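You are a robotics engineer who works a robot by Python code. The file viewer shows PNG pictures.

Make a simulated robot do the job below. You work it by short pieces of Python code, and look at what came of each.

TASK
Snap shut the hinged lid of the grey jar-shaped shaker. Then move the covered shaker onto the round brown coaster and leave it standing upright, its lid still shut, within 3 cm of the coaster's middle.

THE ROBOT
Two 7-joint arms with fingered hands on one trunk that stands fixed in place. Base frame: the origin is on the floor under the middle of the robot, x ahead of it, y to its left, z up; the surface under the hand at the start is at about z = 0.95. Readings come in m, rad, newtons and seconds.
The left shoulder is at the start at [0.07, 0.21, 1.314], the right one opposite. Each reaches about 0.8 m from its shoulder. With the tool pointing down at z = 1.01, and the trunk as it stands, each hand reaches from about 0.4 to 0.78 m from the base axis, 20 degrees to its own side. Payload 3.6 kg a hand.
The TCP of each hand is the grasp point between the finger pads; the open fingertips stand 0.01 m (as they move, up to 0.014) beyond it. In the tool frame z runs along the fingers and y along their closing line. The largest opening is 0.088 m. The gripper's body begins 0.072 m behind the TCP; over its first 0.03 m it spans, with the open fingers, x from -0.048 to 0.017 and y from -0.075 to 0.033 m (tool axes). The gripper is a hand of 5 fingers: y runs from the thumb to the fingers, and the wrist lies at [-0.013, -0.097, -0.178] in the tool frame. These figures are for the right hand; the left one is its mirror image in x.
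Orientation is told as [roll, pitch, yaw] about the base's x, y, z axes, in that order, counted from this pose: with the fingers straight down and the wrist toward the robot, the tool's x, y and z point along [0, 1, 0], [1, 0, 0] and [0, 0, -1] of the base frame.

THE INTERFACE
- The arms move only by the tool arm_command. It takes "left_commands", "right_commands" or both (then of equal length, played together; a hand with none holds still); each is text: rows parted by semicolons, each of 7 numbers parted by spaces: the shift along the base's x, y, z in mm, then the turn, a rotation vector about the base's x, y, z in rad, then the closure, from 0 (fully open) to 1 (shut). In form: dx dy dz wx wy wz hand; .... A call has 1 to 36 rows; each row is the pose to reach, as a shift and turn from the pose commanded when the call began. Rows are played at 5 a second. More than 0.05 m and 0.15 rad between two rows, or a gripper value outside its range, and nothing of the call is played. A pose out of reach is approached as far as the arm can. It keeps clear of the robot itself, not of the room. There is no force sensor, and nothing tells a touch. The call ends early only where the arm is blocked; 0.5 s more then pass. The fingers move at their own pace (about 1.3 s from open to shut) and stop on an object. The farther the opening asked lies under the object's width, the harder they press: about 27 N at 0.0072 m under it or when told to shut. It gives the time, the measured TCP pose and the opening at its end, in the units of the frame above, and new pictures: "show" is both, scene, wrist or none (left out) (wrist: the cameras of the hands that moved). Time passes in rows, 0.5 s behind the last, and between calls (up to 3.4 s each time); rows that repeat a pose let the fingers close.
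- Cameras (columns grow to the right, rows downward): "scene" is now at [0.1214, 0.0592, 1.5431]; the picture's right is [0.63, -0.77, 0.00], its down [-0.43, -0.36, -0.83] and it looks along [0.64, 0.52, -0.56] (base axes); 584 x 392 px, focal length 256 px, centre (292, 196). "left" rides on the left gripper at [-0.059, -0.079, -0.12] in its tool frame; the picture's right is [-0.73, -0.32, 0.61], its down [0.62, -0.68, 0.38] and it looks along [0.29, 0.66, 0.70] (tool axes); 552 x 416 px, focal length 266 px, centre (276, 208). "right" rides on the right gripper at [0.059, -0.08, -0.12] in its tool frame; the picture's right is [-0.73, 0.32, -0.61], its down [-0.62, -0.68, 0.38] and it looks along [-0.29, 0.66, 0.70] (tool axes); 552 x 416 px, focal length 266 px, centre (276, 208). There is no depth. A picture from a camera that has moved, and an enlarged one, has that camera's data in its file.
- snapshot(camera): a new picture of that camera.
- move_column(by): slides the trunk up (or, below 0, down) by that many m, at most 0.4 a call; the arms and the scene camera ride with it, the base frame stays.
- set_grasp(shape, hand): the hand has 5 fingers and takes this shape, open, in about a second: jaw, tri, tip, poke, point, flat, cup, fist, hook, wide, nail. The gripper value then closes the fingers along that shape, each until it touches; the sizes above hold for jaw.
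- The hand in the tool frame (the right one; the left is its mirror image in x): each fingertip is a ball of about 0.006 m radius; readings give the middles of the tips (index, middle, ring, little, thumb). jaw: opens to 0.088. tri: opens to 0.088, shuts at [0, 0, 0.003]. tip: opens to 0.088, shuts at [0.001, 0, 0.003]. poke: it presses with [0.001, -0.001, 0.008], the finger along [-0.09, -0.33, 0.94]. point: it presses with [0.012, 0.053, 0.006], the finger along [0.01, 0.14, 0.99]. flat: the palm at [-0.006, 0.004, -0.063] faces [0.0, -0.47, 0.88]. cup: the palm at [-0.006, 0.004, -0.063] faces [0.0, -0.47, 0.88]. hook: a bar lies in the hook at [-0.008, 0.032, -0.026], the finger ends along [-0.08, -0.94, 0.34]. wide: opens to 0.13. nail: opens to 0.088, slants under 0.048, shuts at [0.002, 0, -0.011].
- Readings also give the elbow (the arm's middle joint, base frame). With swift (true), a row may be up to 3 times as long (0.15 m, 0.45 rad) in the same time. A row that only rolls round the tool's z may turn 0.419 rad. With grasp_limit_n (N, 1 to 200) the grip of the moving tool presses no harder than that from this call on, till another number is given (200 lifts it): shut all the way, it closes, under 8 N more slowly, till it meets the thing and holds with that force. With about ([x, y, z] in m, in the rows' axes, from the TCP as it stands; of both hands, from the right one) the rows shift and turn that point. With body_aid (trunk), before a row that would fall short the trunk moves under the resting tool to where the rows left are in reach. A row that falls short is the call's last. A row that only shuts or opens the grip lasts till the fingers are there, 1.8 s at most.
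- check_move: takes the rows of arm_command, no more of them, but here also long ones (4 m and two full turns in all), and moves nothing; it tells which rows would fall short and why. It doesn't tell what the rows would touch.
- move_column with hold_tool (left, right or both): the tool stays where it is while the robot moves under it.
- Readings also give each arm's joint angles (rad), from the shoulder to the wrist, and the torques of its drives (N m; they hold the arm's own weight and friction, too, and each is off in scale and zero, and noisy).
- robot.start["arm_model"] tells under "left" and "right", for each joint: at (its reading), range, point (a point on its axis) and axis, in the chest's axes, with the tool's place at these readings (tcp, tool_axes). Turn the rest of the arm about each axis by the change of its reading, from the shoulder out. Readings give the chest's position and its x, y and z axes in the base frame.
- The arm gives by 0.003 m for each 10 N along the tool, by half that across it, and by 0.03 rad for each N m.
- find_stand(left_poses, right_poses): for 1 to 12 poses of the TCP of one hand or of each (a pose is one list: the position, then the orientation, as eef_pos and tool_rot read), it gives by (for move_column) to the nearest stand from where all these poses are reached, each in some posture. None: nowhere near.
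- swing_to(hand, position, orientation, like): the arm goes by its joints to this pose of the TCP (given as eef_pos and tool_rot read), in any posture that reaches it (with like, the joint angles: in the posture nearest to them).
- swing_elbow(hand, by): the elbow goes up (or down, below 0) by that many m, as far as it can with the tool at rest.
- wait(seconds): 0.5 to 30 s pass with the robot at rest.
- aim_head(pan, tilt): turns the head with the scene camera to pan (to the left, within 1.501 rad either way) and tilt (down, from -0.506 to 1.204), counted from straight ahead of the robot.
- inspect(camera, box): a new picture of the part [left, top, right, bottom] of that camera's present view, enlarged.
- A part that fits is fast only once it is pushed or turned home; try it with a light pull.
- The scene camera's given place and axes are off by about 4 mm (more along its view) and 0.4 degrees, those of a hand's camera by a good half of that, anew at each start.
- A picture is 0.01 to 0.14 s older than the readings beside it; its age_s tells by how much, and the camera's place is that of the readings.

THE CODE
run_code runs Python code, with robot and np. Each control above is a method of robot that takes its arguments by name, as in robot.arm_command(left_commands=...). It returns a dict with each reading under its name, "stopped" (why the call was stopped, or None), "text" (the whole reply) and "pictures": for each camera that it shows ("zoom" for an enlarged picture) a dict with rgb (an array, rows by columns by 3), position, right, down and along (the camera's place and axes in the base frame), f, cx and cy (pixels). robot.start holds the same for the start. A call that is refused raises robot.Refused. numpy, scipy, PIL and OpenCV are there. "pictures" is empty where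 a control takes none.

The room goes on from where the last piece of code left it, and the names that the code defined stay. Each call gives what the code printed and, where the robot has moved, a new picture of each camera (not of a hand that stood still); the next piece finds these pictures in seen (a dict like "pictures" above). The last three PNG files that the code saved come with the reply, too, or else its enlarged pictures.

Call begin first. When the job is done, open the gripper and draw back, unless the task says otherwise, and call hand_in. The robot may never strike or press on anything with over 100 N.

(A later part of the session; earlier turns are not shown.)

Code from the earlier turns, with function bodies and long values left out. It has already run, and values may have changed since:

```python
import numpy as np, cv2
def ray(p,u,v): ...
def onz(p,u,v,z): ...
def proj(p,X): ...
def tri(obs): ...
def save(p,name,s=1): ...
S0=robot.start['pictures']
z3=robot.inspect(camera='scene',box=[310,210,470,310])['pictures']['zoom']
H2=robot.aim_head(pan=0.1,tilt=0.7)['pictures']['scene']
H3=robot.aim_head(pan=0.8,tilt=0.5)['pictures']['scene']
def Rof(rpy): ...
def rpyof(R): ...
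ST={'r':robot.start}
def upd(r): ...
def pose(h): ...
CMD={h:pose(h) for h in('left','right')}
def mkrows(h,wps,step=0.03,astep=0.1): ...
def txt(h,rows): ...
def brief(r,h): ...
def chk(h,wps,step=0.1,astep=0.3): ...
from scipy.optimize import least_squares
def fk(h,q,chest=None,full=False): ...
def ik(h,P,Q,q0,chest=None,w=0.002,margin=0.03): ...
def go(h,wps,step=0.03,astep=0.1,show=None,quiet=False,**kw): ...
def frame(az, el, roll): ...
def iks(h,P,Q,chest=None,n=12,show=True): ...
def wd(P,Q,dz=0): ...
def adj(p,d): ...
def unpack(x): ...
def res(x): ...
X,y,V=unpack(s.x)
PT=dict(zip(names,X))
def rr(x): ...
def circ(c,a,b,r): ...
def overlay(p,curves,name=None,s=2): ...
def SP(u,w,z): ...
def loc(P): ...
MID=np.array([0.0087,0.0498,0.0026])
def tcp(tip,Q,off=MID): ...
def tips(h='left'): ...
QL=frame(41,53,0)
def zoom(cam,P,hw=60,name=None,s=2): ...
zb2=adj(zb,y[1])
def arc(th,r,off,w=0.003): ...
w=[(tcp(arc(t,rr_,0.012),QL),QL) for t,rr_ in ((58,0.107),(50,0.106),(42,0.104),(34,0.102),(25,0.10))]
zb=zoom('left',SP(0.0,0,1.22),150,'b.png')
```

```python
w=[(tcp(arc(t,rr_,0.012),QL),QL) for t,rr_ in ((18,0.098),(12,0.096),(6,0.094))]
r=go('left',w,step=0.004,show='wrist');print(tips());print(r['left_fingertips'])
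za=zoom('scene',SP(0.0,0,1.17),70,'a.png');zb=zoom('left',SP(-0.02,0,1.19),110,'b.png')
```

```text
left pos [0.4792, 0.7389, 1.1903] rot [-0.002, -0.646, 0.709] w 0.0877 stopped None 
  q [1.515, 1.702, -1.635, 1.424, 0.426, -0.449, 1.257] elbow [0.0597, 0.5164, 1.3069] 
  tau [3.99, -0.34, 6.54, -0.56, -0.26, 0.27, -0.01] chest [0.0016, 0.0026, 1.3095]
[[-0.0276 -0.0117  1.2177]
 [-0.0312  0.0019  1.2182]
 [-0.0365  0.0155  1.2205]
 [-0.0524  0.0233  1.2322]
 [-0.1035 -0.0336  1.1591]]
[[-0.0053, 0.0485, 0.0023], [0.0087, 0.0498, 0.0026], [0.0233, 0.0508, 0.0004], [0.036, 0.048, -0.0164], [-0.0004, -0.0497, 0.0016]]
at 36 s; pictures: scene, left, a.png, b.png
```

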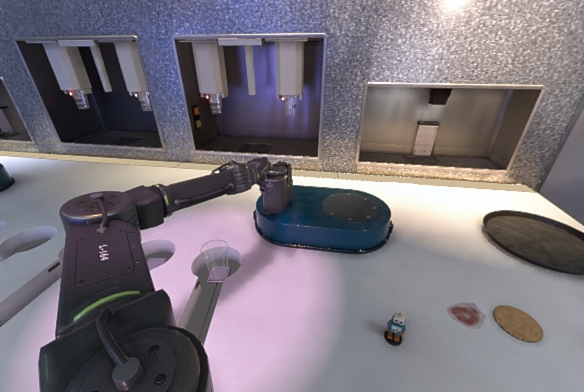

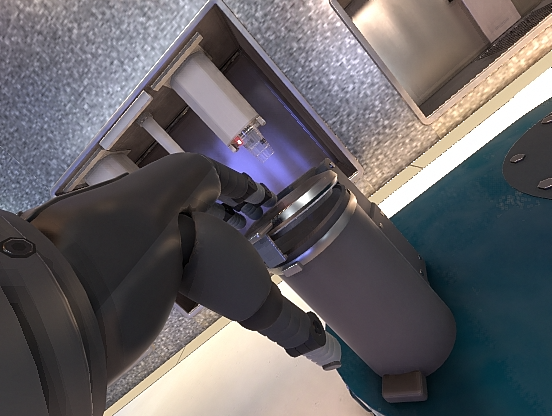

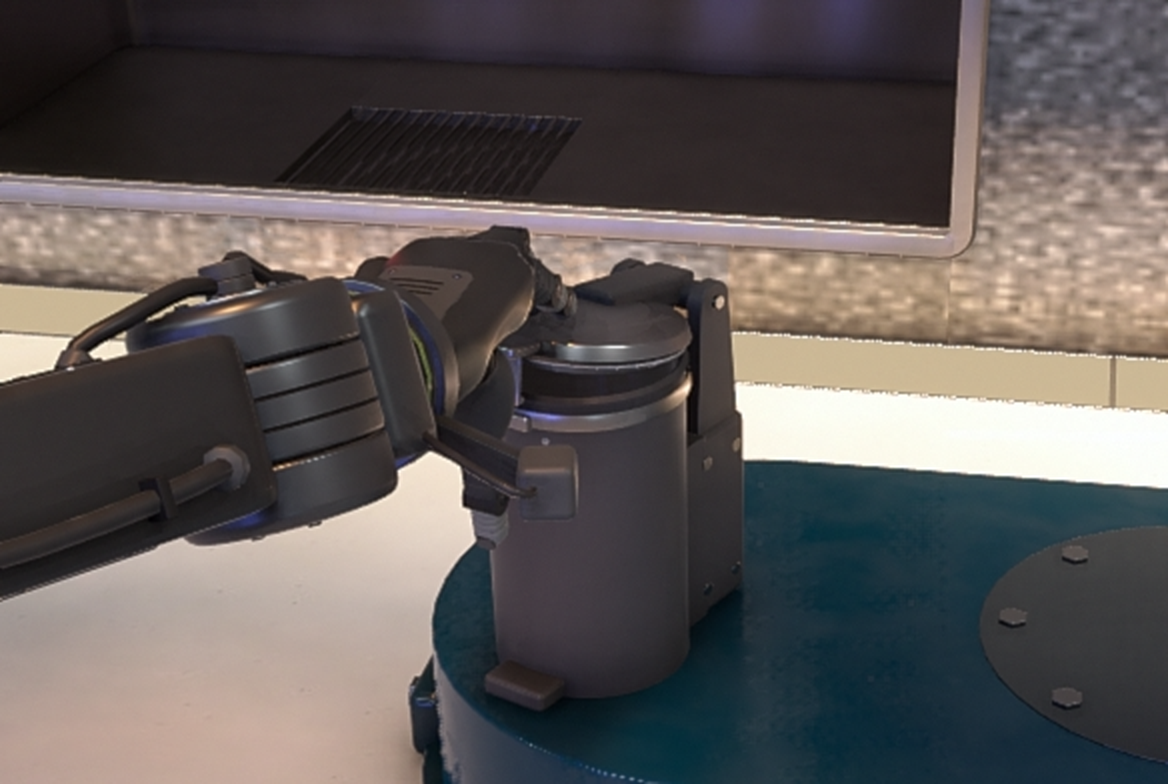

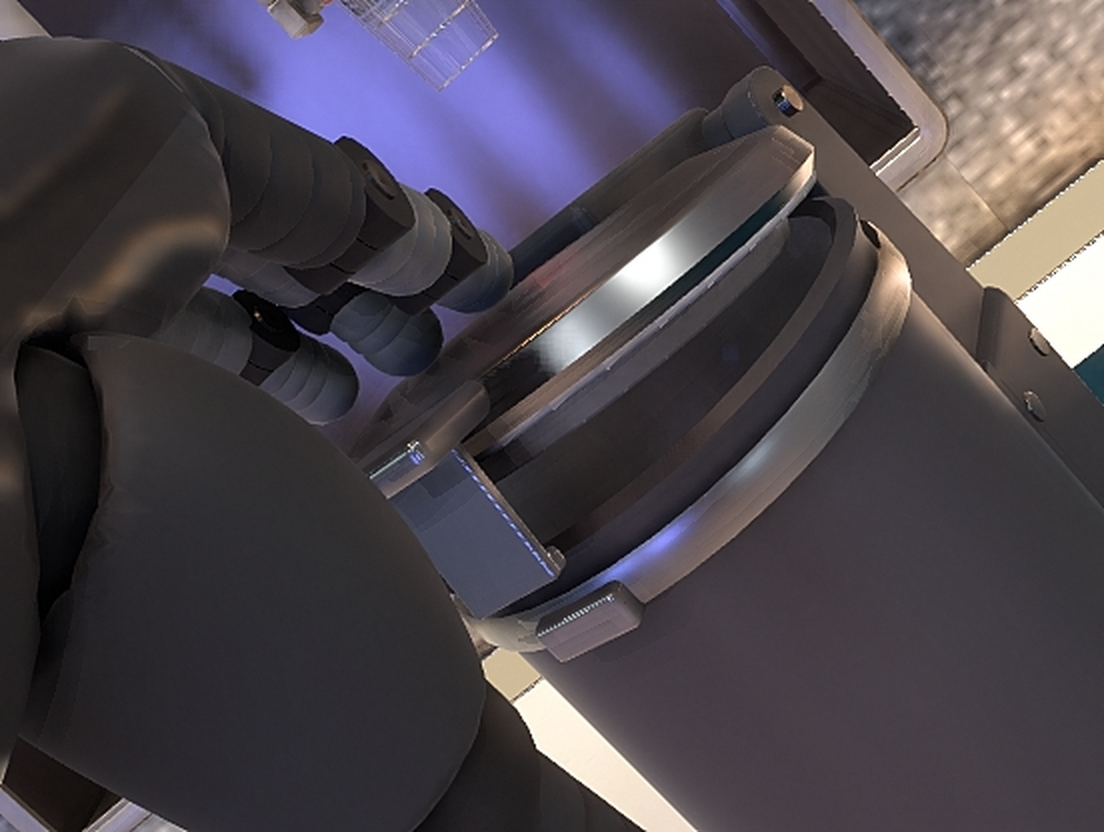

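```python
for zt in (1.212,1.208,1.205):
    r=go('left',[(tcp(SP(-0.031,0.003,zt),QL),QL)],step=0.002);print(tips()[:3].round(4).tolist());print(r['left_fingertips'][:3])
za=zoom('scene',SP(0.0,0,1.17),70,'a.png');zb=zoom('left',SP(-0.02,0,1.19),110,'b.png')
```

```text
left pos [0.4791, 0.7383, 1.187] rot [-0.001, -0.646, 0.709] w 0.0877 stopped None 
  q [1.513, 1.702, -1.642, 1.424, 0.41, -0.447, 1.274] elbow [0.0597, 0.5164, 1.3069] 
  tau [4.19, -0.1, 6.24, -0.29, -0.33, 0.22, 0.01] chest [0.0017, 0.0026, 1.3095]
[[-0.0279, -0.0122, 1.2144], [-0.0315, 0.0014, 1.2149], [-0.0369, 0.015, 1.2172]]
[[-0.0053, 0.0485, 0.0023], [0.0087, 0.0498, 0.0026], [0.0233, 0.0508, 0.0004]]
left pos [0.4787, 0.7389, 1.1811] rot [-0.002, -0.647, 0.71] w 0.0877 stopped None 
  q [1.513, 1.698, -1.66, 1.421, 0.375, -0.438, 1.318] elbow [0.062, 0.5161, 1.3085] 
  tau [3.61, -0.36, 5.61, -0.24, -0.17, 0.21, 0.0] chest [0.0013, 0.0022, 1.3095]
[[-0.0268, -0.0105, 1.2096], [-0.0309, 0.0016, 1.2092], [-0.0371, 0.0157, 1.2114]]
[[-0.0048, 0.0504, 0.0024], [0.008, 0.0504, 0.0028], [0.0233, 0.0508, 0.0004]]
left pos [0.4792, 0.7381, 1.18] rot [-0.001, -0.652, 0.709] w 0.0878 stopped None 
  q [1.513, 1.695, -1.669, 1.417, 0.353, -0.433, 1.34] elbow [0.062, 0.5161, 1.3085] 
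  tau [3.14, -0.9, 4.54, -0.27, -0.02, 0.11, 0.01] chest [0.0013, 0.0017, 1.3085]
[[-0.0267, -0.0115, 1.2087], [-0.0308, 0.0006, 1.2083], [-0.037, 0.0147, 1.2105]]
[[-0.0048, 0.0504, 0.0024], [0.008, 0.0504, 0.0028], [0.0233, 0.0508, 0.0004]]
at 39 s; pictures: scene, left, a.png, b.png
```

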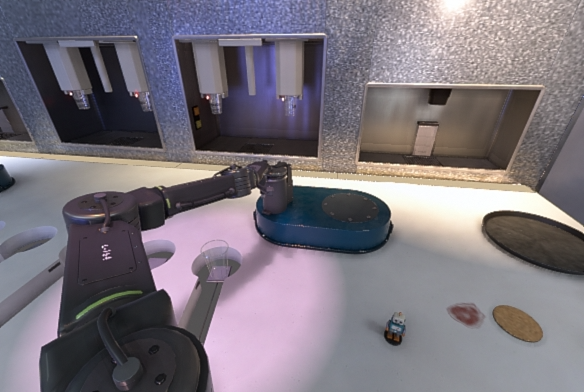

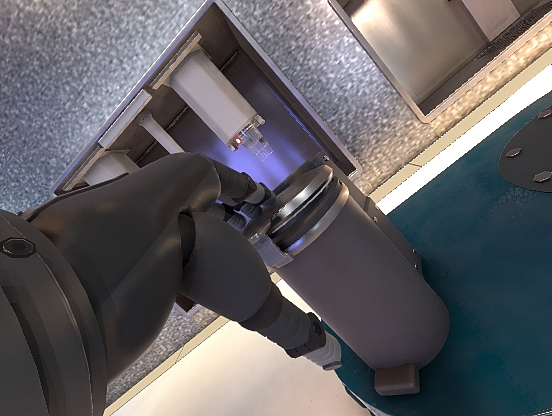

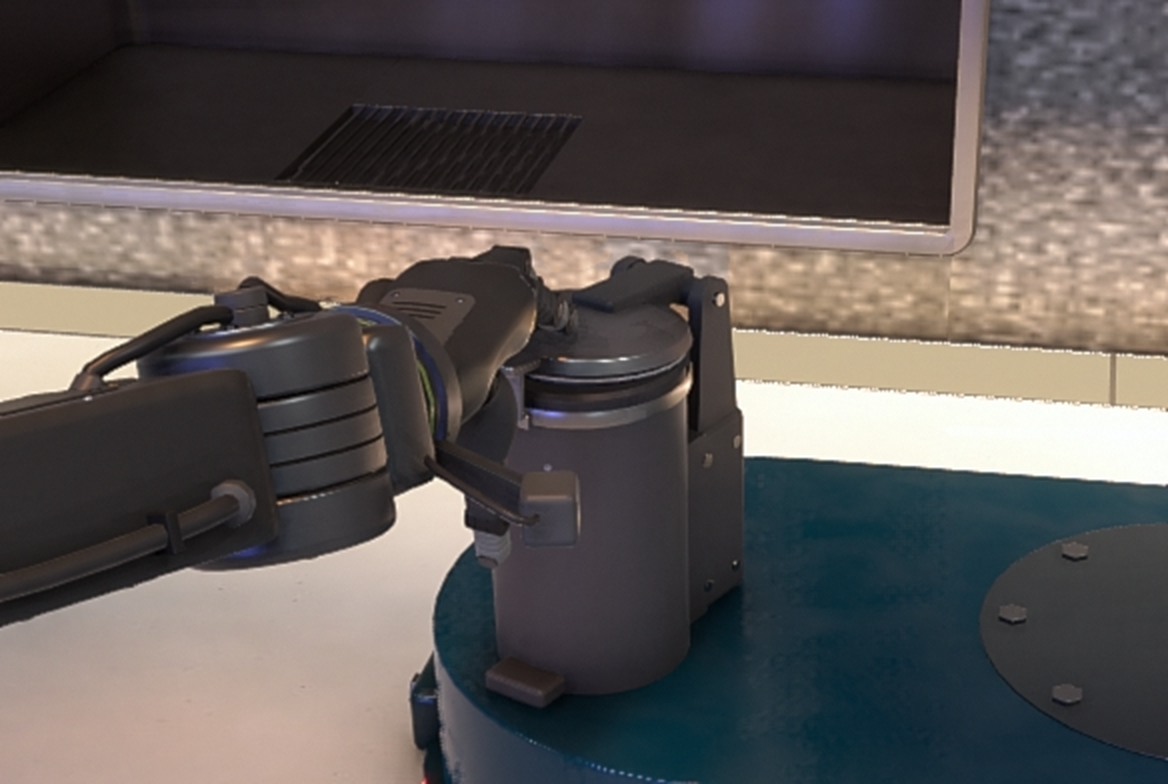

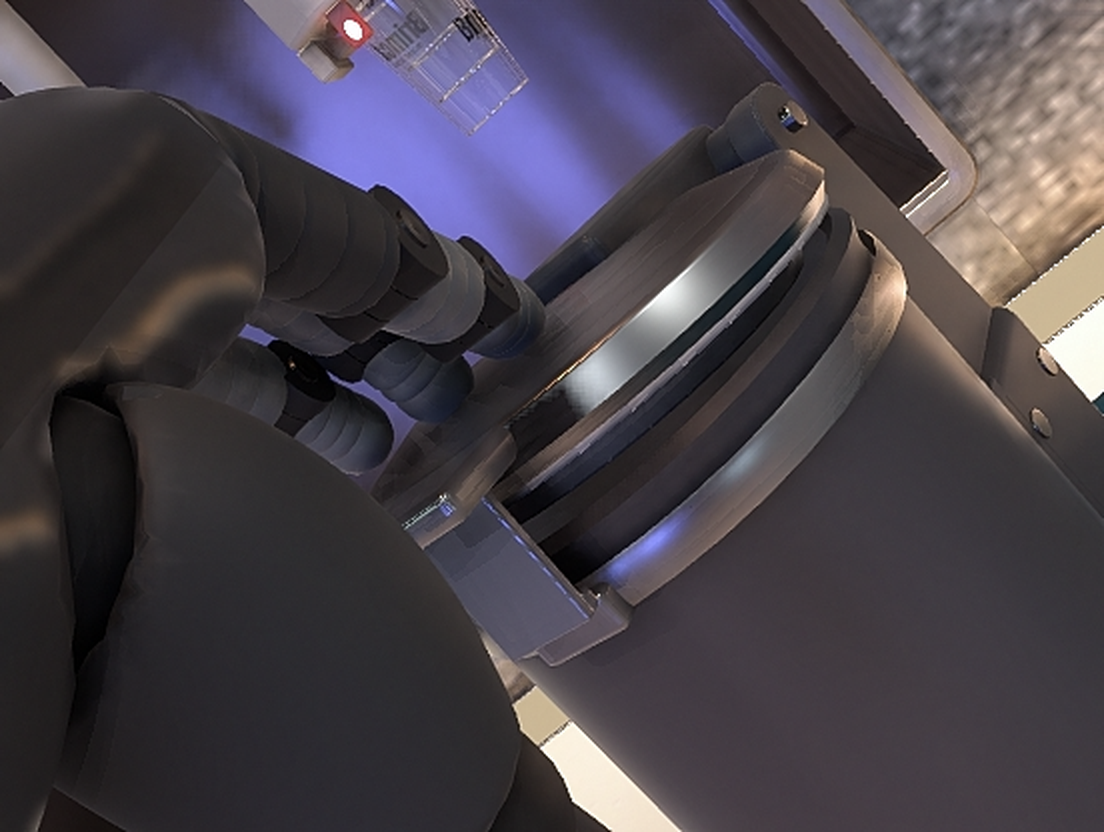

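```python
tau0=np.array([4.1,-0.2,6.4,-0.4,-0.3,0.25,0.0])
def force(tau0,off=MID,h='left'):
    r=ST['r'];P,Q,pts,axs=fk(h,r[h+'_joint angles'],full=True);X=P+Q@off
    J=np.cross(axs,X-pts);d=np.array(r[h+'_joint torques'])-tau0;wt=1/np.array([.4,.4,.4,.4,.1,.1,.1])
    return -np.linalg.lstsq(J*wt[:,None],d*wt,rcond=None)[0]
print(force(tau0))
for zt in (1.203,1.201,1.199):
    r=go('left',[(tcp(SP(-0.031,0.003,zt),QL),QL)],step=0.002,quiet=True);print(zt,tips()[:3].round(4).tolist(),force(tau0),r['left_joint torques']);print(r['left_fingertips'][:3])
za=zoom('scene',SP(0.0,0,1.17),70,'a.png');zb=zoom('left',SP(-0.02,0,1.19),110,'b.png')
```

```text
[-1.9365 -1.2983  3.5984]
1.203 [[-0.027, -0.0102, 1.2066], [-0.0311, 0.0019, 1.2063], [-0.0373, 0.016, 1.2084]] [3.0554 2.0925 4.1614] [2.11, 0.62, 3.56, -0.25, 0.07, -0.01, -0.02]
[[-0.0048, 0.0504, 0.0024], [0.008, 0.0504, 0.0028], [0.0233, 0.0508, 0.0004]]
1.201 [[-0.0296, -0.012, 1.2029], [-0.0323, 0.0018, 1.202], [-0.0378, 0.0152, 1.2056]] [0.4394 0.1419 1.3359] [3.43, -0.03, 5.96, -0.54, -0.08, 0.16, -0.04]
[[-0.005, 0.0481, 0.0018], [0.0089, 0.0492, 0.0037], [0.0233, 0.0508, 0.0004]]
1.199 [[-0.0288, -0.0107, 1.202], [-0.0328, 0.0033, 1.2003], [-0.0386, 0.0159, 1.2035]] [2.7224 1.8956 1.392 ] [3.85, 0.38, 4.89, -0.05, -0.11, 0.06, -0.02]
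[[-0.0051, 0.0502, 0.0018], [0.0094, 0.0499, 0.0037], [0.0233, 0.0508, 0.0004]]
at 41 s; pictures: scene, left, a.png, b.png
```

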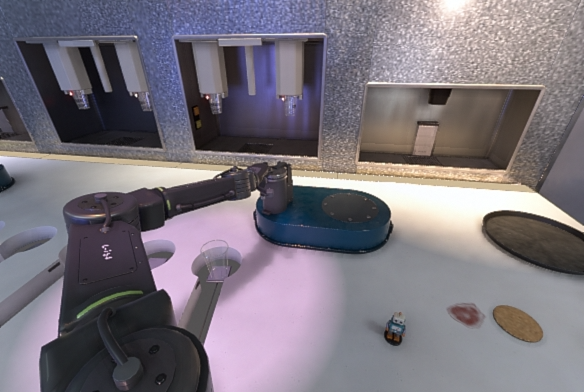

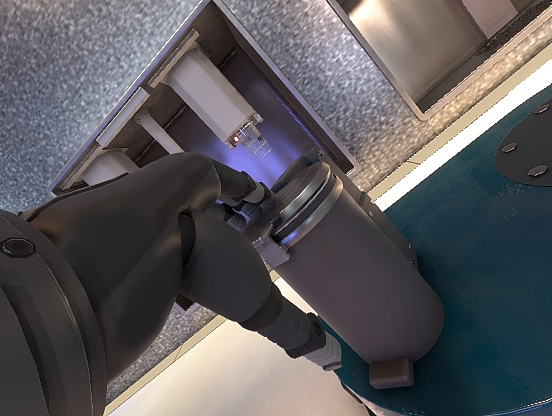

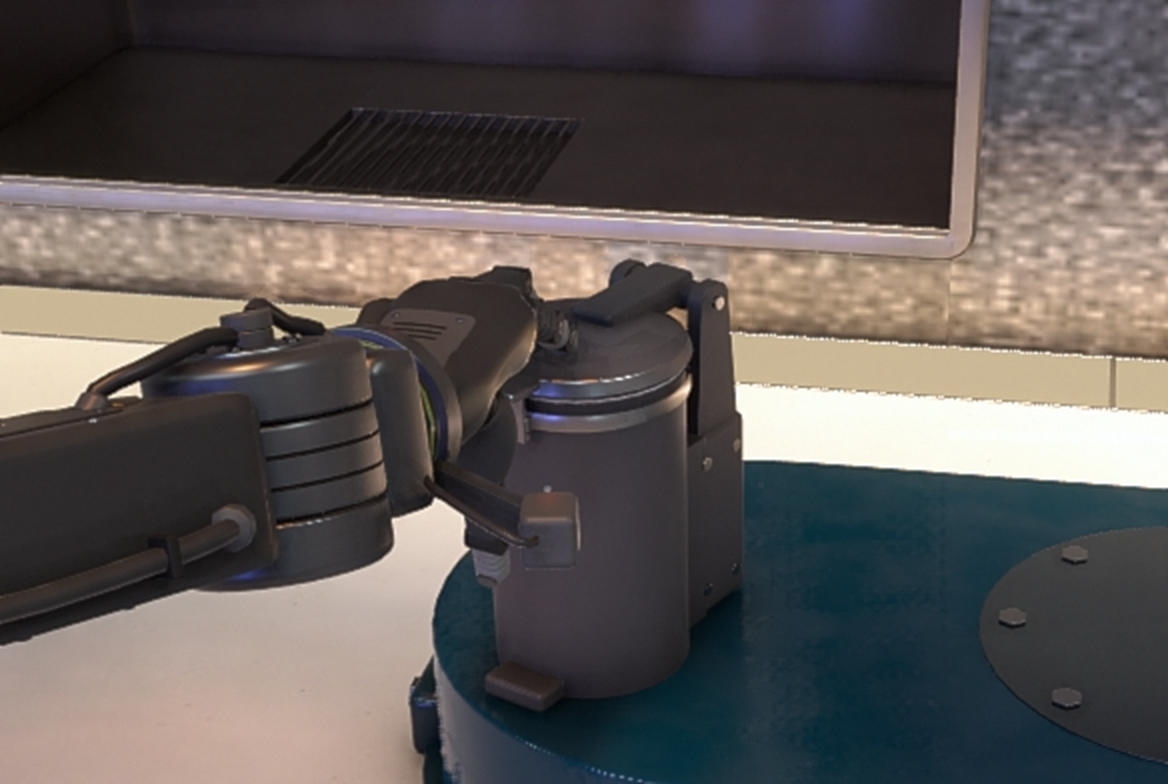

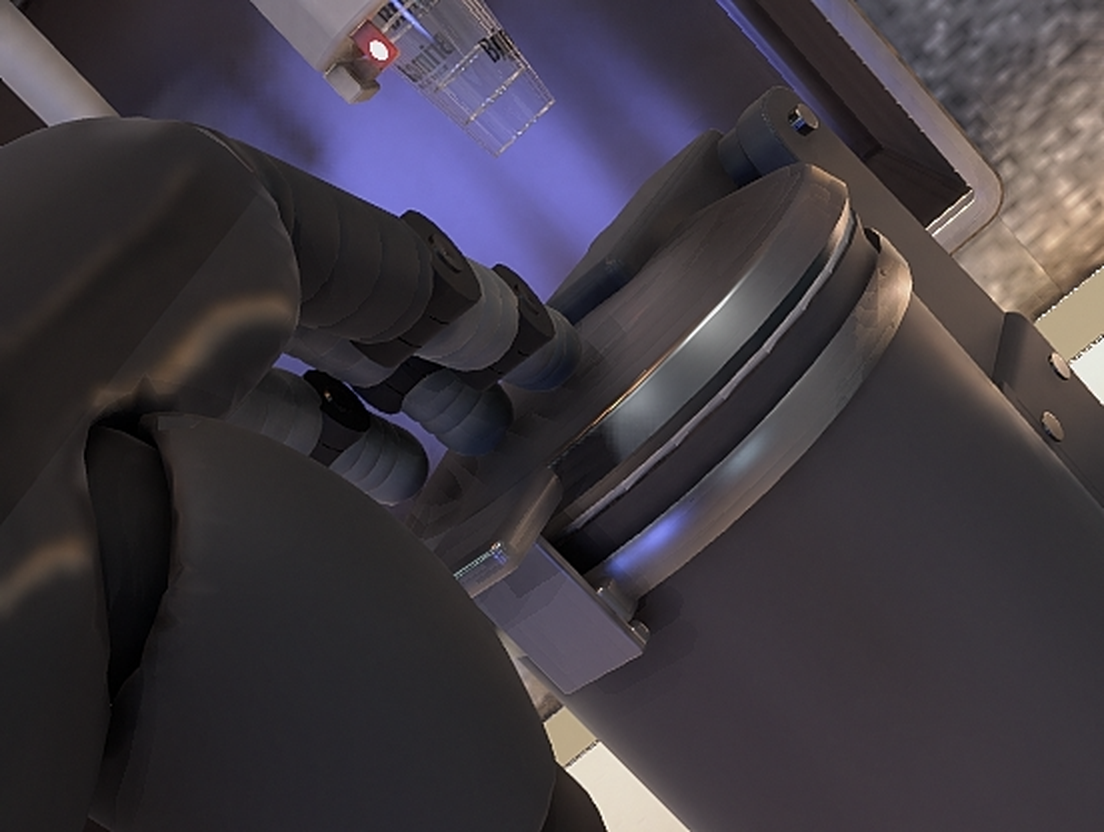

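```python
for zt in (1.197,1.195):
    r=go('left',[(tcp(SP(-0.031,0.003,zt),QL),QL)],step=0.002,quiet=True);print(zt,tips()[:3].round(4).tolist(),force(tau0),r['left_joint torques'])
zb0=zoom('left',SP(-0.02,0,1.19),110,'c.png')
r=go('left',[(tcp(SP(-0.031,0.003,1.215),QL),QL),(tcp(SP(-0.06,0.0,1.235),QL),QL)],step=0.008,show='wrist')
upd(robot.wait(seconds=1.5))
za=zoom('scene',SP(0.0,0,1.17),70,'a.png');zb=zoom('left',SP(-0.02,0,1.19),80,'b.png')
```

```text
1.197 [[-0.0279, -0.0135, 1.2015], [-0.031, 0.0012, 1.2007], [-0.0377, 0.0131, 1.2029]] [ 0.3968 -0.2514  2.9151] [3.55, -0.11, 4.46, -0.28, -0.01, -0.04, -0.03]
1.195 [[-0.0274, -0.0126, 1.2014], [-0.0306, 0.001, 1.2013], [-0.0372, 0.014, 1.2029]] [-3.0863 -2.3123  6.6419] [2.31, -1.31, 3.08, -0.14, 0.26, 0.01, -0.07]
left pos [0.4539, 0.7245, 1.2061] rot [-0.002, -0.645, 0.709] w 0.0873 stopped None 
  q [1.529, 1.803, -1.581, 1.566, 0.496, -0.515, 1.164] elbow [0.0266, 0.5176, 1.3081] 
  tau [2.93, 0.65, 6.75, -0.03, -0.25, 0.29, -0.07] chest [0.0023, 0.003, 1.3044]
at 46 s; pictures: scene, left, c.png, a.png, b.png
```

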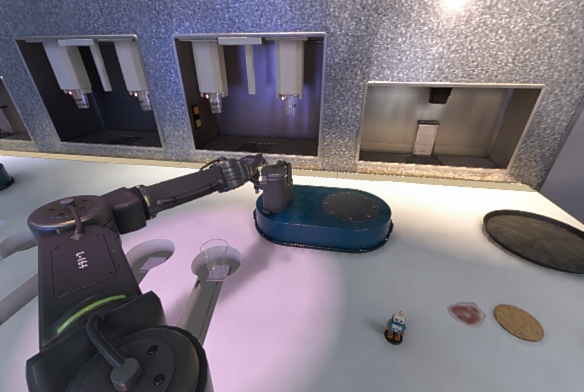

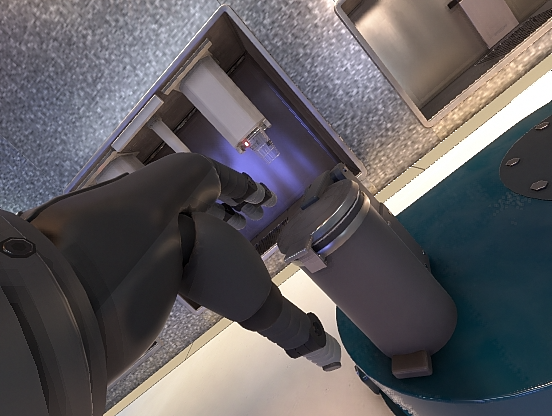

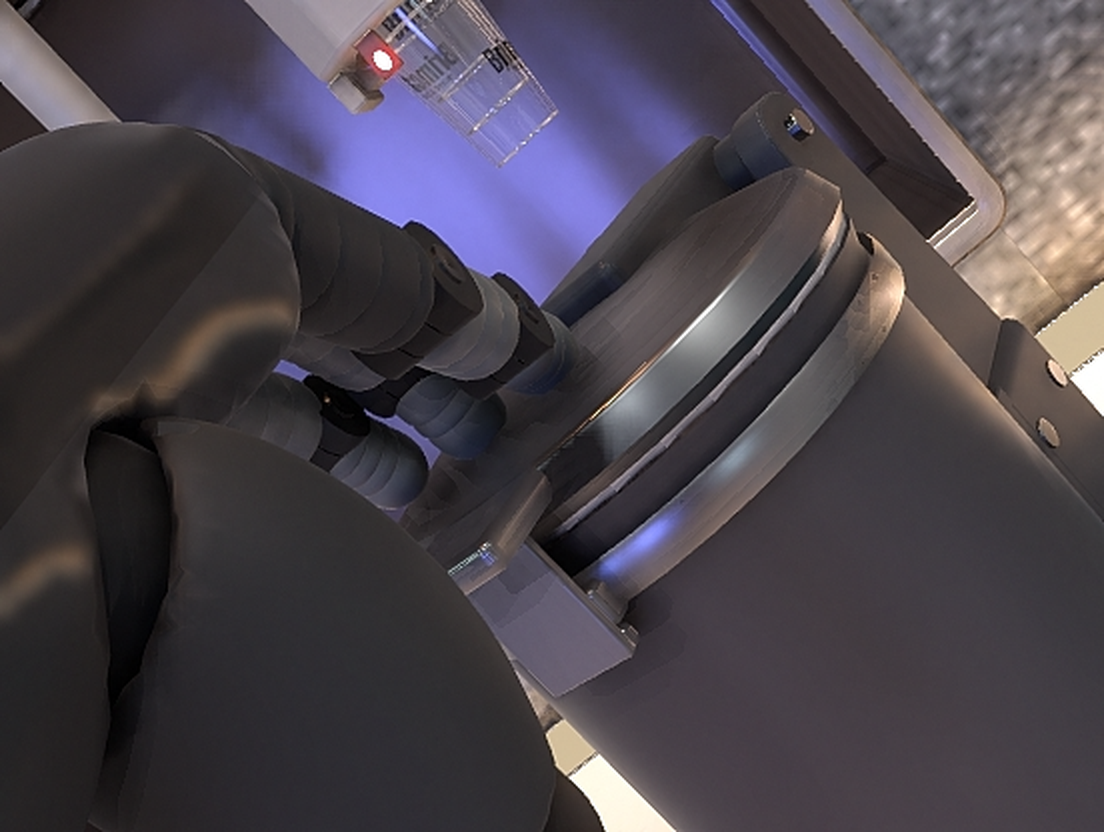

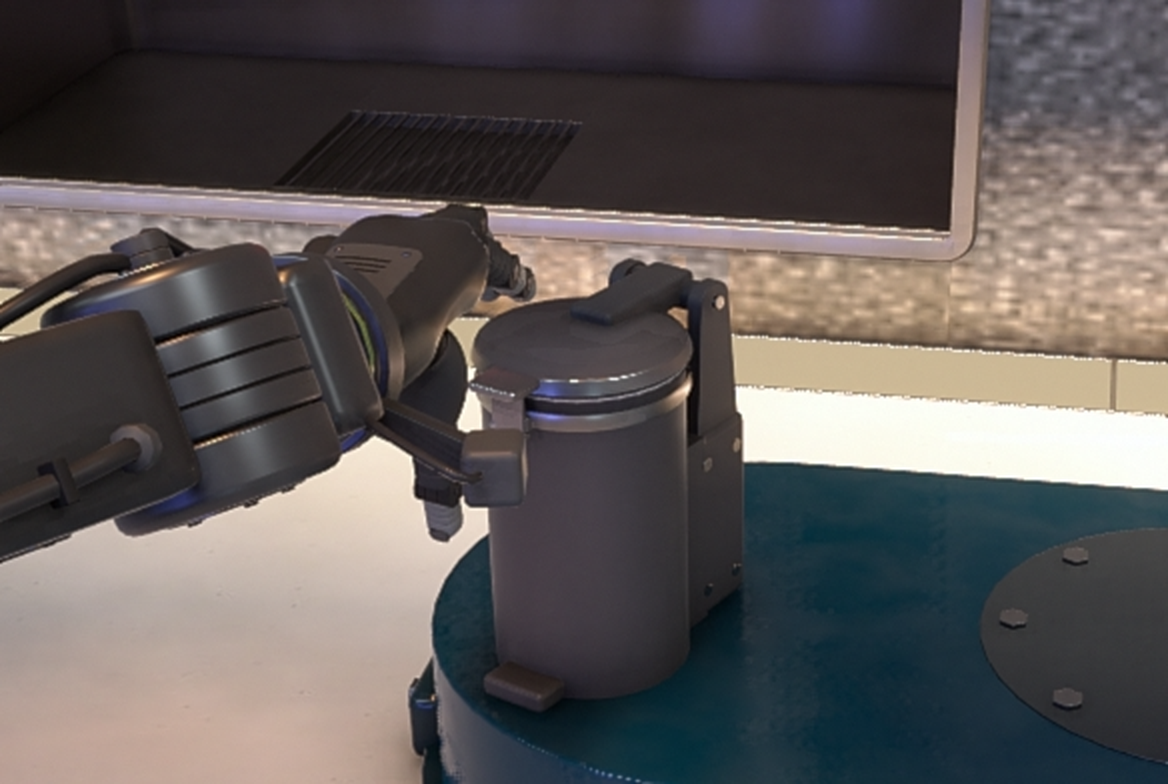

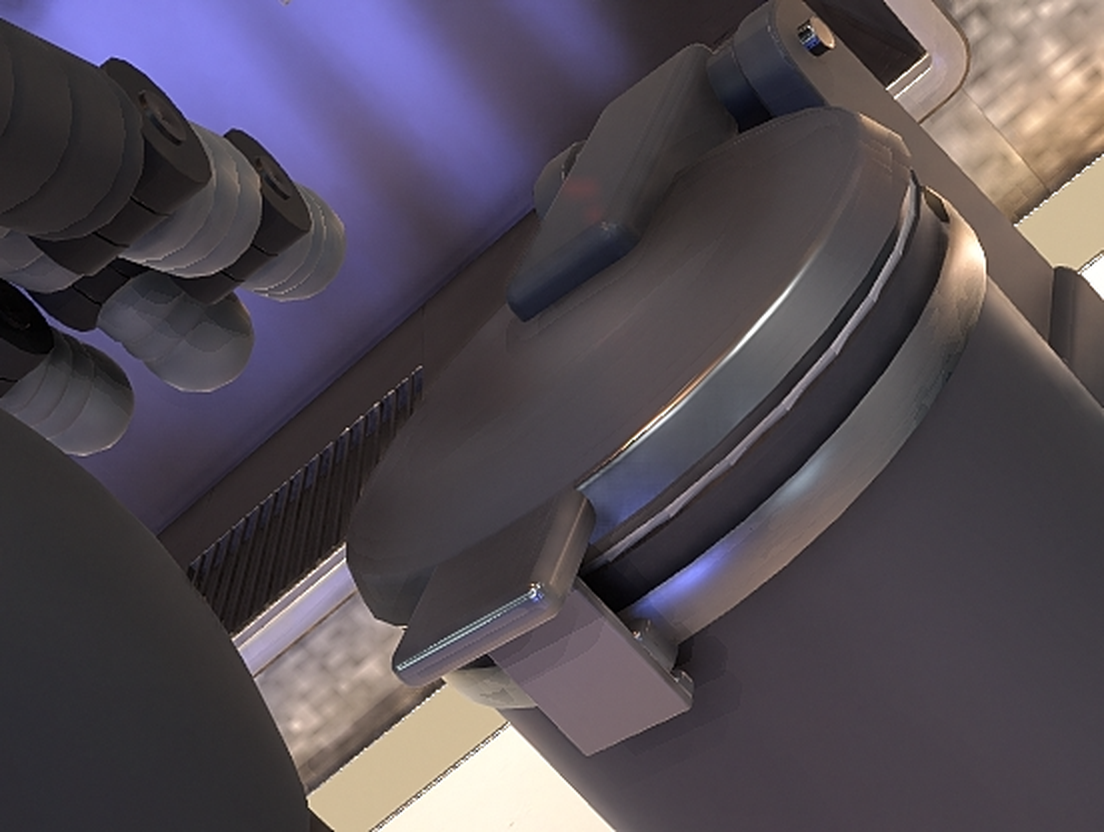

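```python
r=go('left',[(tcp(SP(-0.12,-0.01,1.26),QL),QL)],step=0.02)
for uv in [(470,784),(590,784),(700,600),(820,430)]: print(onz(H2,uv[0]/2,uv[1]/2,0.95))
print('glass',onz(H3,365/2,575/2,0.94),[onz(H3,352/2,518/2,z) for z in (1.0,1.03,1.06)])
CMD['right']=pose('right')
w=[([0.50,-0.15,1.33],Rof([0,-0.25,0.5]))]
c=chk('right',w)
if 'every row' in c['text']:
    r=go('right',w,show='wrist')
    R1=zoom('right',[0.80,0.085,0.955],70,'a.png')
    robot.aim_head(pan=0.2,tilt=0.7)
    SC1=zoom('scene',[0.80,0.085,0.955],50,'b.png')
```

```text
left pos [0.4008, 0.6954, 1.2342] rot [-0.002, -0.645, 0.709] w 0.0873 stopped None 
  q [1.51, 2.0, -1.494, 1.819, 0.564, -0.597, 1.11] elbow [-0.0344, 0.4994, 1.3121] 
  tau [0.57, 0.0, 6.95, -0.47, -0.28, 0.4, -0.04] chest [0.0011, 0.0018, 1.3056]
[0.2543 0.1275 0.95  ]
[0.2652 0.0169 0.95  ]
[ 0.4557 -0.0977  0.95  ]
[ 0.767  -0.3129  0.95  ]
glass [0.2604 0.6885 0.94  ] [array([0.2796, 0.7505, 1.    ]), array([0.2707, 0.7135, 1.03  ]), array([0.2619, 0.6764, 1.06  ])]
every row is in reach
right fingertips at the last pose, as now bent (base frame): [[0.538, -0.124, 1.341], [0.546, -0.136, 1.34], [0.552, -0.148, 1.343], [0.553, -0.163, 1.358], [0.457, -0.175, 1.317]]
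right pos [0.4989, -0.1515, 1.3319] rot [0.004, -0.252, 0.5] w 0.0875 stopped None 
  q [2.396, 1.019, -1.951, 2.063, -1.538, 0.901, -2.501] elbow [0.2014, -0.4569, 1.434] 
  tau [8.72, -3.3, 6.96, -1.44, -0.21, -0.46, -0.06] chest [0.0022, 0.0004, 1.3058]
at 52 s; pictures: scene, right, left, a.png, b.png
```

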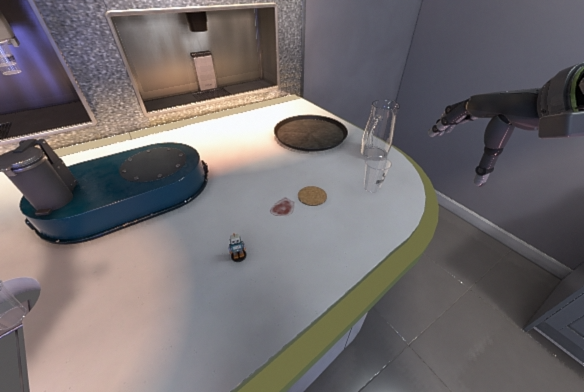

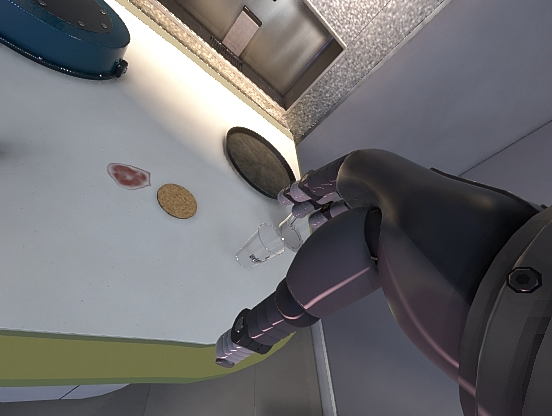

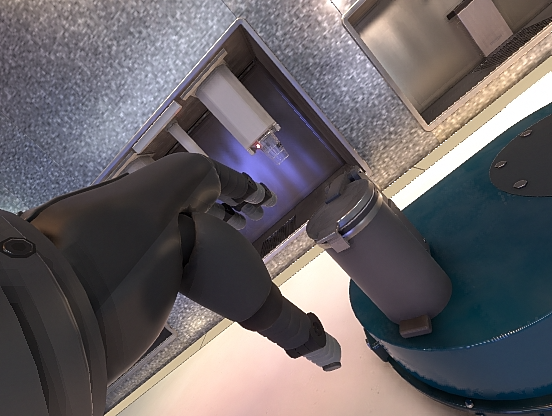

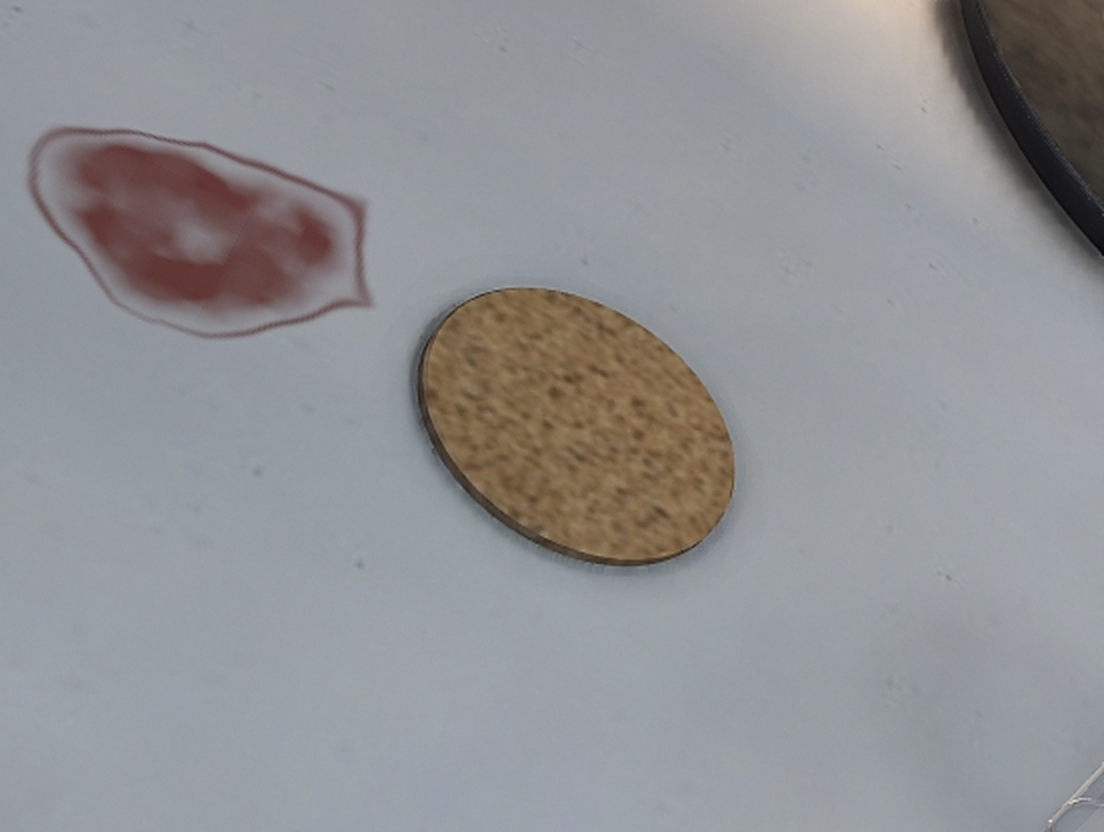

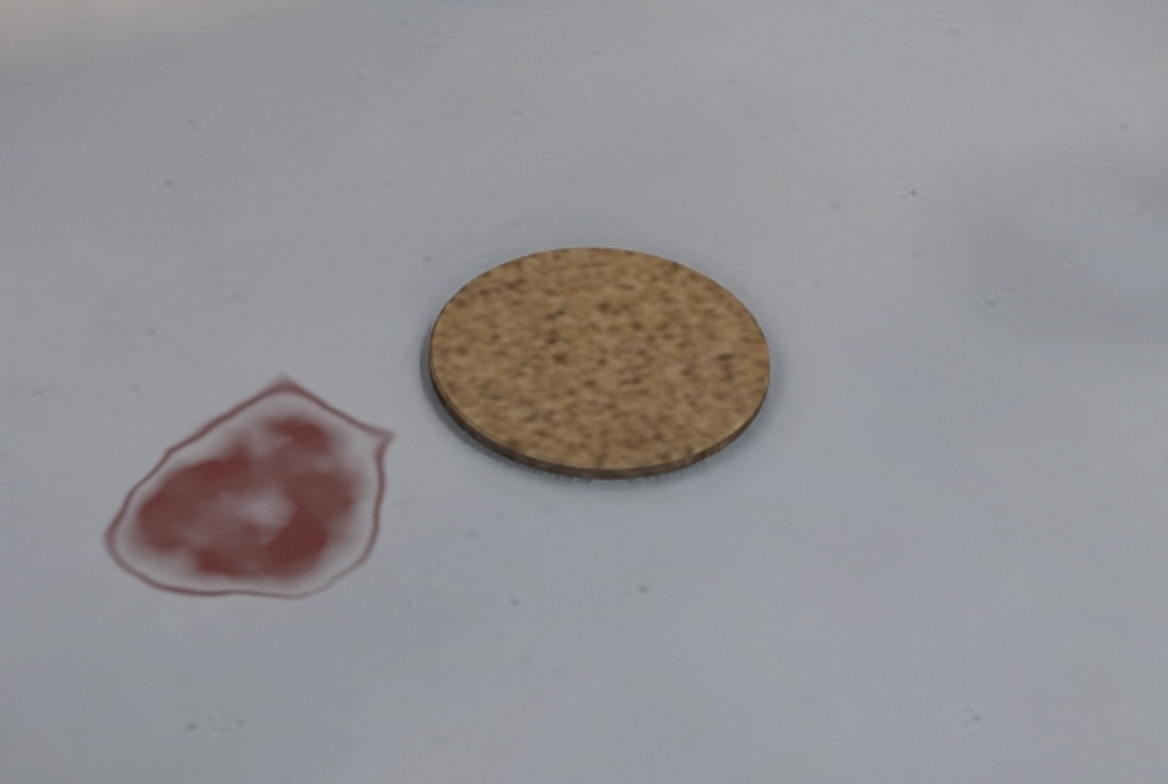

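```python
w=[([0.64,-0.20,1.28],Rof([0,-0.25,0.95]))]
c=chk('right',w)
if 'every row' in c['text']:
    r=go('right',w,show='wrist')
    R2=zoom('right',[0.80,0.085,0.955],70,'a.png')
def cork(p,c0=[0.80,0.085,0.955]):
    im=np.asarray(p['rgb']).astype(np.uint8);b=cv2.GaussianBlur(im,(0,0),0.8).astype(int)
    m=((b[...,0]-b[...,2]>22)&(b[...,1]-b[...,2]>10)&(b[...,0]>85)).astype(np.uint8)
    m=cv2.morphologyEx(m,cv2.MORPH_CLOSE,np.ones((3,3),np.uint8))
    n,lab=cv2.connectedComponents(m);u,v=proj(p,c0).round().astype(int)
    cs,_=cv2.findContours((lab==lab[v,u]).astype(np.uint8),cv2.RETR_EXTERNAL,cv2.CHAIN_APPROX_NONE)
    return max(cs,key=len)[:,0,:]+0.5
cv={'R1':R1,'R2':R2,'SC1':adj(SC1,y[0]),'R0':S0['right'],'L0':adj(S0['left'],y[1]),'z3':adj(z3,y[0])}
ob=[]
for k,p in cv.items():
    e=cork(p);P=np.array([onz(p,u,v,0.955) for u,v in e[::max(1,len(e)//60)]])
    s=least_squares(lambda x:np.linalg.norm(P[:,:2]-x[:2],axis=1)-x[2],[0.8,0.085,0.05],loss='soft_l1',f_scale=0.001)
    print(k,s.x,np.std(s.fun));ob.append((p,*proj(p,[s.x[0],s.x[1],0.955])))
print(tri(ob))
```

```text
right hand would fall short: row 1, 2 (row 1: joint 7 at its end (1 is at the shoulder); short by 0.008 m and 0.035 rad; another posture of the arm reaches the last pose; with body_aid the robot looks for a place from which the rows are in reach)
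right fingertips at the last pose, as now bent (base frame): [[0.663, -0.16, 1.291], [0.675, -0.167, 1.29], [0.686, -0.175, 1.293], [0.693, -0.188, 1.308], [0.611, -0.241, 1.267]]
Traceback (most recent call last):
  File "code25", line 14, in <module>
    cv={'R1':R1,'R2':R2,'SC1':adj(SC1,y[0]),'R0':S0['right'],'L0':adj(S0['left'],y[1]),'z3':adj(z3,y[0])}
                     ^^
NameError: name 'R2' is not defined
at 52 s; pictures: scene
```

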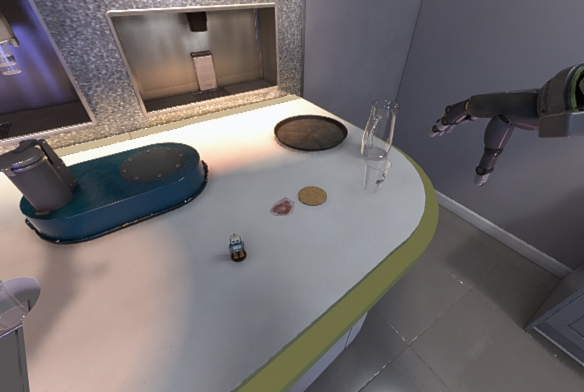

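```python
for yaw in (0.7,0.55,0.4):
    w=[([0.62,-0.17,1.28],Rof([0,-0.2,yaw]))]
    c=chk('right',w)
    if 'every row' in c['text']:
        r=go('right',w,show='wrist');break
R2=zoom('right',[0.80,0.085,0.955],70,'a.png')
cv={'R1':R1,'R2':R2,'SC1':adj(SC1,y[0]),'R0':S0['right'],'L0':adj(S0['left'],y[1]),'z3':adj(z3,y[0])}
ob=[]
for k,p in cv.items():
    e=cork(p);P=np.array([onz(p,u,v,0.955) for u,v in e[::max(1,len(e)//60)]])
    s=least_squares(lambda x:np.linalg.norm(P[:,:2]-x[:2],axis=1)-x[2],[0.8,0.085,0.05],loss='soft_l1',f_scale=0.001)
    print(k,s.x,np.std(s.fun));ob.append((p,*proj(p,[s.x[0],s.x[1],0.955])))
print(tri(ob))
```

```text
right hand would fall short: row 2 (row 2: joint 7 at its end (1 is at the shoulder); short by 0.029 m and 0.052 rad; another posture of the arm reaches the last pose; with body_aid the robot looks for a place from which the rows are in reach)
right fingertips at the last pose, as now bent (base frame): [[0.653, -0.136, 1.289], [0.663, -0.146, 1.288], [0.671, -0.158, 1.291], [0.676, -0.171, 1.306], [0.582, -0.203, 1.27]]
every row is in reach
right fingertips at the last pose, as now bent (base frame): [[0.657, -0.142, 1.289], [0.666, -0.153, 1.288], [0.673, -0.165, 1.291], [0.675, -0.179, 1.306], [0.577, -0.197, 1.27]]
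right pos [0.6206, -0.1725, 1.2819] rot [0.009, -0.199, 0.549] w 0.0875 stopped None 
  q [2.105, 0.827, -1.929, 1.569, -1.356, 0.78, -2.948] elbow [0.2693, -0.4183, 1.4125] 
  tau [12.69, -2.22, 7.71, -1.01, -0.14, -0.66, 0.01] chest [0.0032, 0.0012, 1.3062]
R1 [0.8108 0.0818 0.0499] 0.0003352152906719726
R2 [0.8108 0.0837 0.0501] 0.00020832412479422895
SC1 [0.8137 0.0835 0.0501] 0.00041594734817010154
R0 [0.8079 0.0824 0.0479] 0.0009056021225638536
L0 [0.8082 0.0833 0.0481] 0.0008673184629321958
z3 [0.8135 0.0837 0.05  ] 0.0004957742081926371
(array([0.8097, 0.0828, 0.956 ]), [0.0014514113546152752, 0.0003717481504894962, 0.0018205414081106906, 0.0020859310041900017, 0.0018914716739319418, 0.0019053351283684304])
at 54 s; pictures: scene, right, a.png
```

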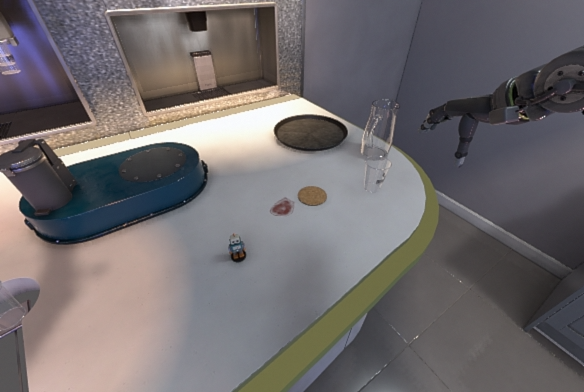

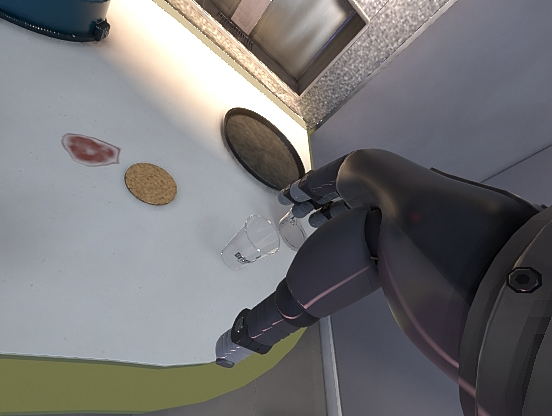

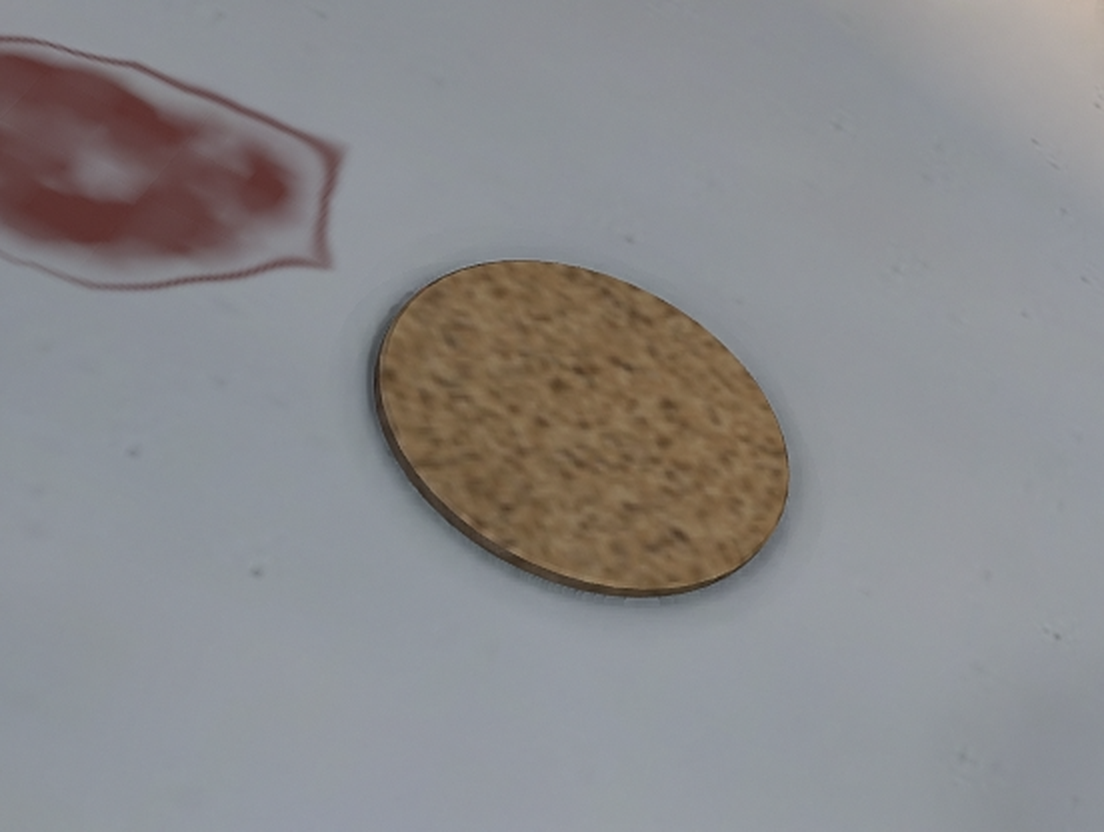

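```python
CO=np.array([0.8105,0.083,0.9555])
w=[([0.42,0.60,1.28],QL),([0.56,0.52,1.29],frame(20,40,30))]
c=chk('left',w)
if 'every row' in c['text']:
    r=go('left',w)
    r=upd(robot.swing_elbow(hand='left',by=-0.18));brief(r,'left')
robot.aim_head(pan=0.8,tilt=0.6)
```

```text
every row is in reach
left fingertips at the last pose, as now bent (base frame): [[0.582, 0.549, 1.325], [0.574, 0.559, 1.319], [0.564, 0.569, 1.316], [0.544, 0.572, 1.32], [0.543, 0.487, 1.257]]
left pos [0.5592, 0.5188, 1.2925] rot [-0.54, -0.728, 1.077] w 0.0873 stopped None 
  q [1.531, 1.529, -1.422, 1.97, 0.213, -1.114, 1.801] elbow [0.1114, 0.5155, 1.3095] 
  tau [6.42, 0.36, 6.42, 0.06, -0.64, 0.14, -0.09] chest [0.0037, 0.0011, 1.3046]
left pos [0.559, 0.5188, 1.293] rot [-0.54, -0.73, 1.076] w 0.0873 stopped None 
  q [0.433, 0.796, 0.236, 1.972, 0.051, -1.223, 0.939] elbow [0.1819, 0.435, 1.1274] 
  tau [8.06, 7.96, 3.02, 2.68, -0.42, 0.73, 0.0] chest [0.0041, 0.0008, 1.3044]
at 60 s; pictures: scene, left
```

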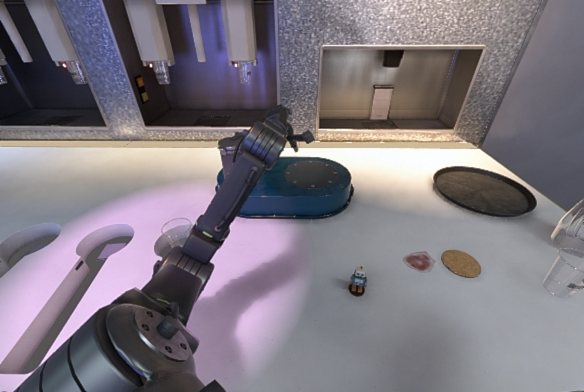

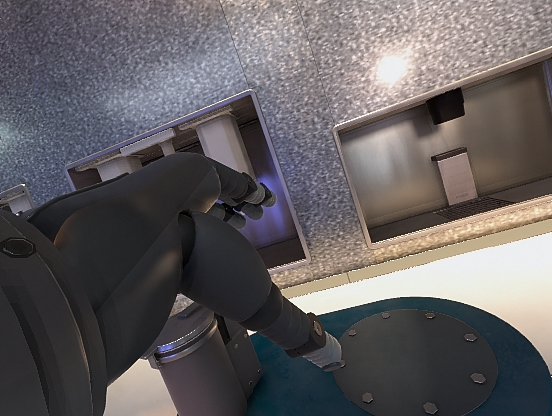

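```python
r=upd(robot.set_grasp(shape='wide',hand='left'));print(r['left_fingertips'],r['left_gripper_width'])
QG=frame(21,10,90)
w=[([0.50,0.60,1.28],frame(21,15,80)),(SP(-0.11,-0.03,1.24),QG),(SP(-0.11,0,1.20),QG)]
c=chk('left',w+[(SP(-0.10,0,1.14),QG),(SP(0.015,0,1.12),QG)])
if 'every row' in c['text']:
    r=go('left',w,step=0.025,show='wrist');print(tips())
```

```text
[[-0.0048, 0.0698, -0.0113], [0.0093, 0.07, -0.0105], [0.0227, 0.069, -0.0126], [0.0376, 0.0628, -0.0276], [-0.0002, -0.0694, -0.0125]] 0.1269
every row is in reach
left fingertips at the last pose, as now bent (base frame): [[0.514, 0.848, 1.128], [0.513, 0.848, 1.114], [0.508, 0.846, 1.101], [0.494, 0.832, 1.089], [0.563, 0.717, 1.123]]
left pos [0.4325, 0.7386, 1.2019] rot [-1.401, -0.002, 1.935] w 0.1295 stopped None 
  q [0.314, 0.492, 0.934, 1.662, 0.005, -0.799, 1.482] elbow [0.1664, 0.3759, 1.0644] 
  tau [6.86, 9.83, -0.04, 4.94, -0.11, 0.81, -0.07] chest [0.0038, 0.0013, 1.3046]
[[-0.1215  0.0679  1.2091]
 [-0.123   0.0674  1.1954]
 [-0.1284  0.0671  1.1816]
 [-0.1499  0.0628  1.1685]
 [-0.1235 -0.0744  1.204 ]]
at 65 s; pictures: scene, left
```

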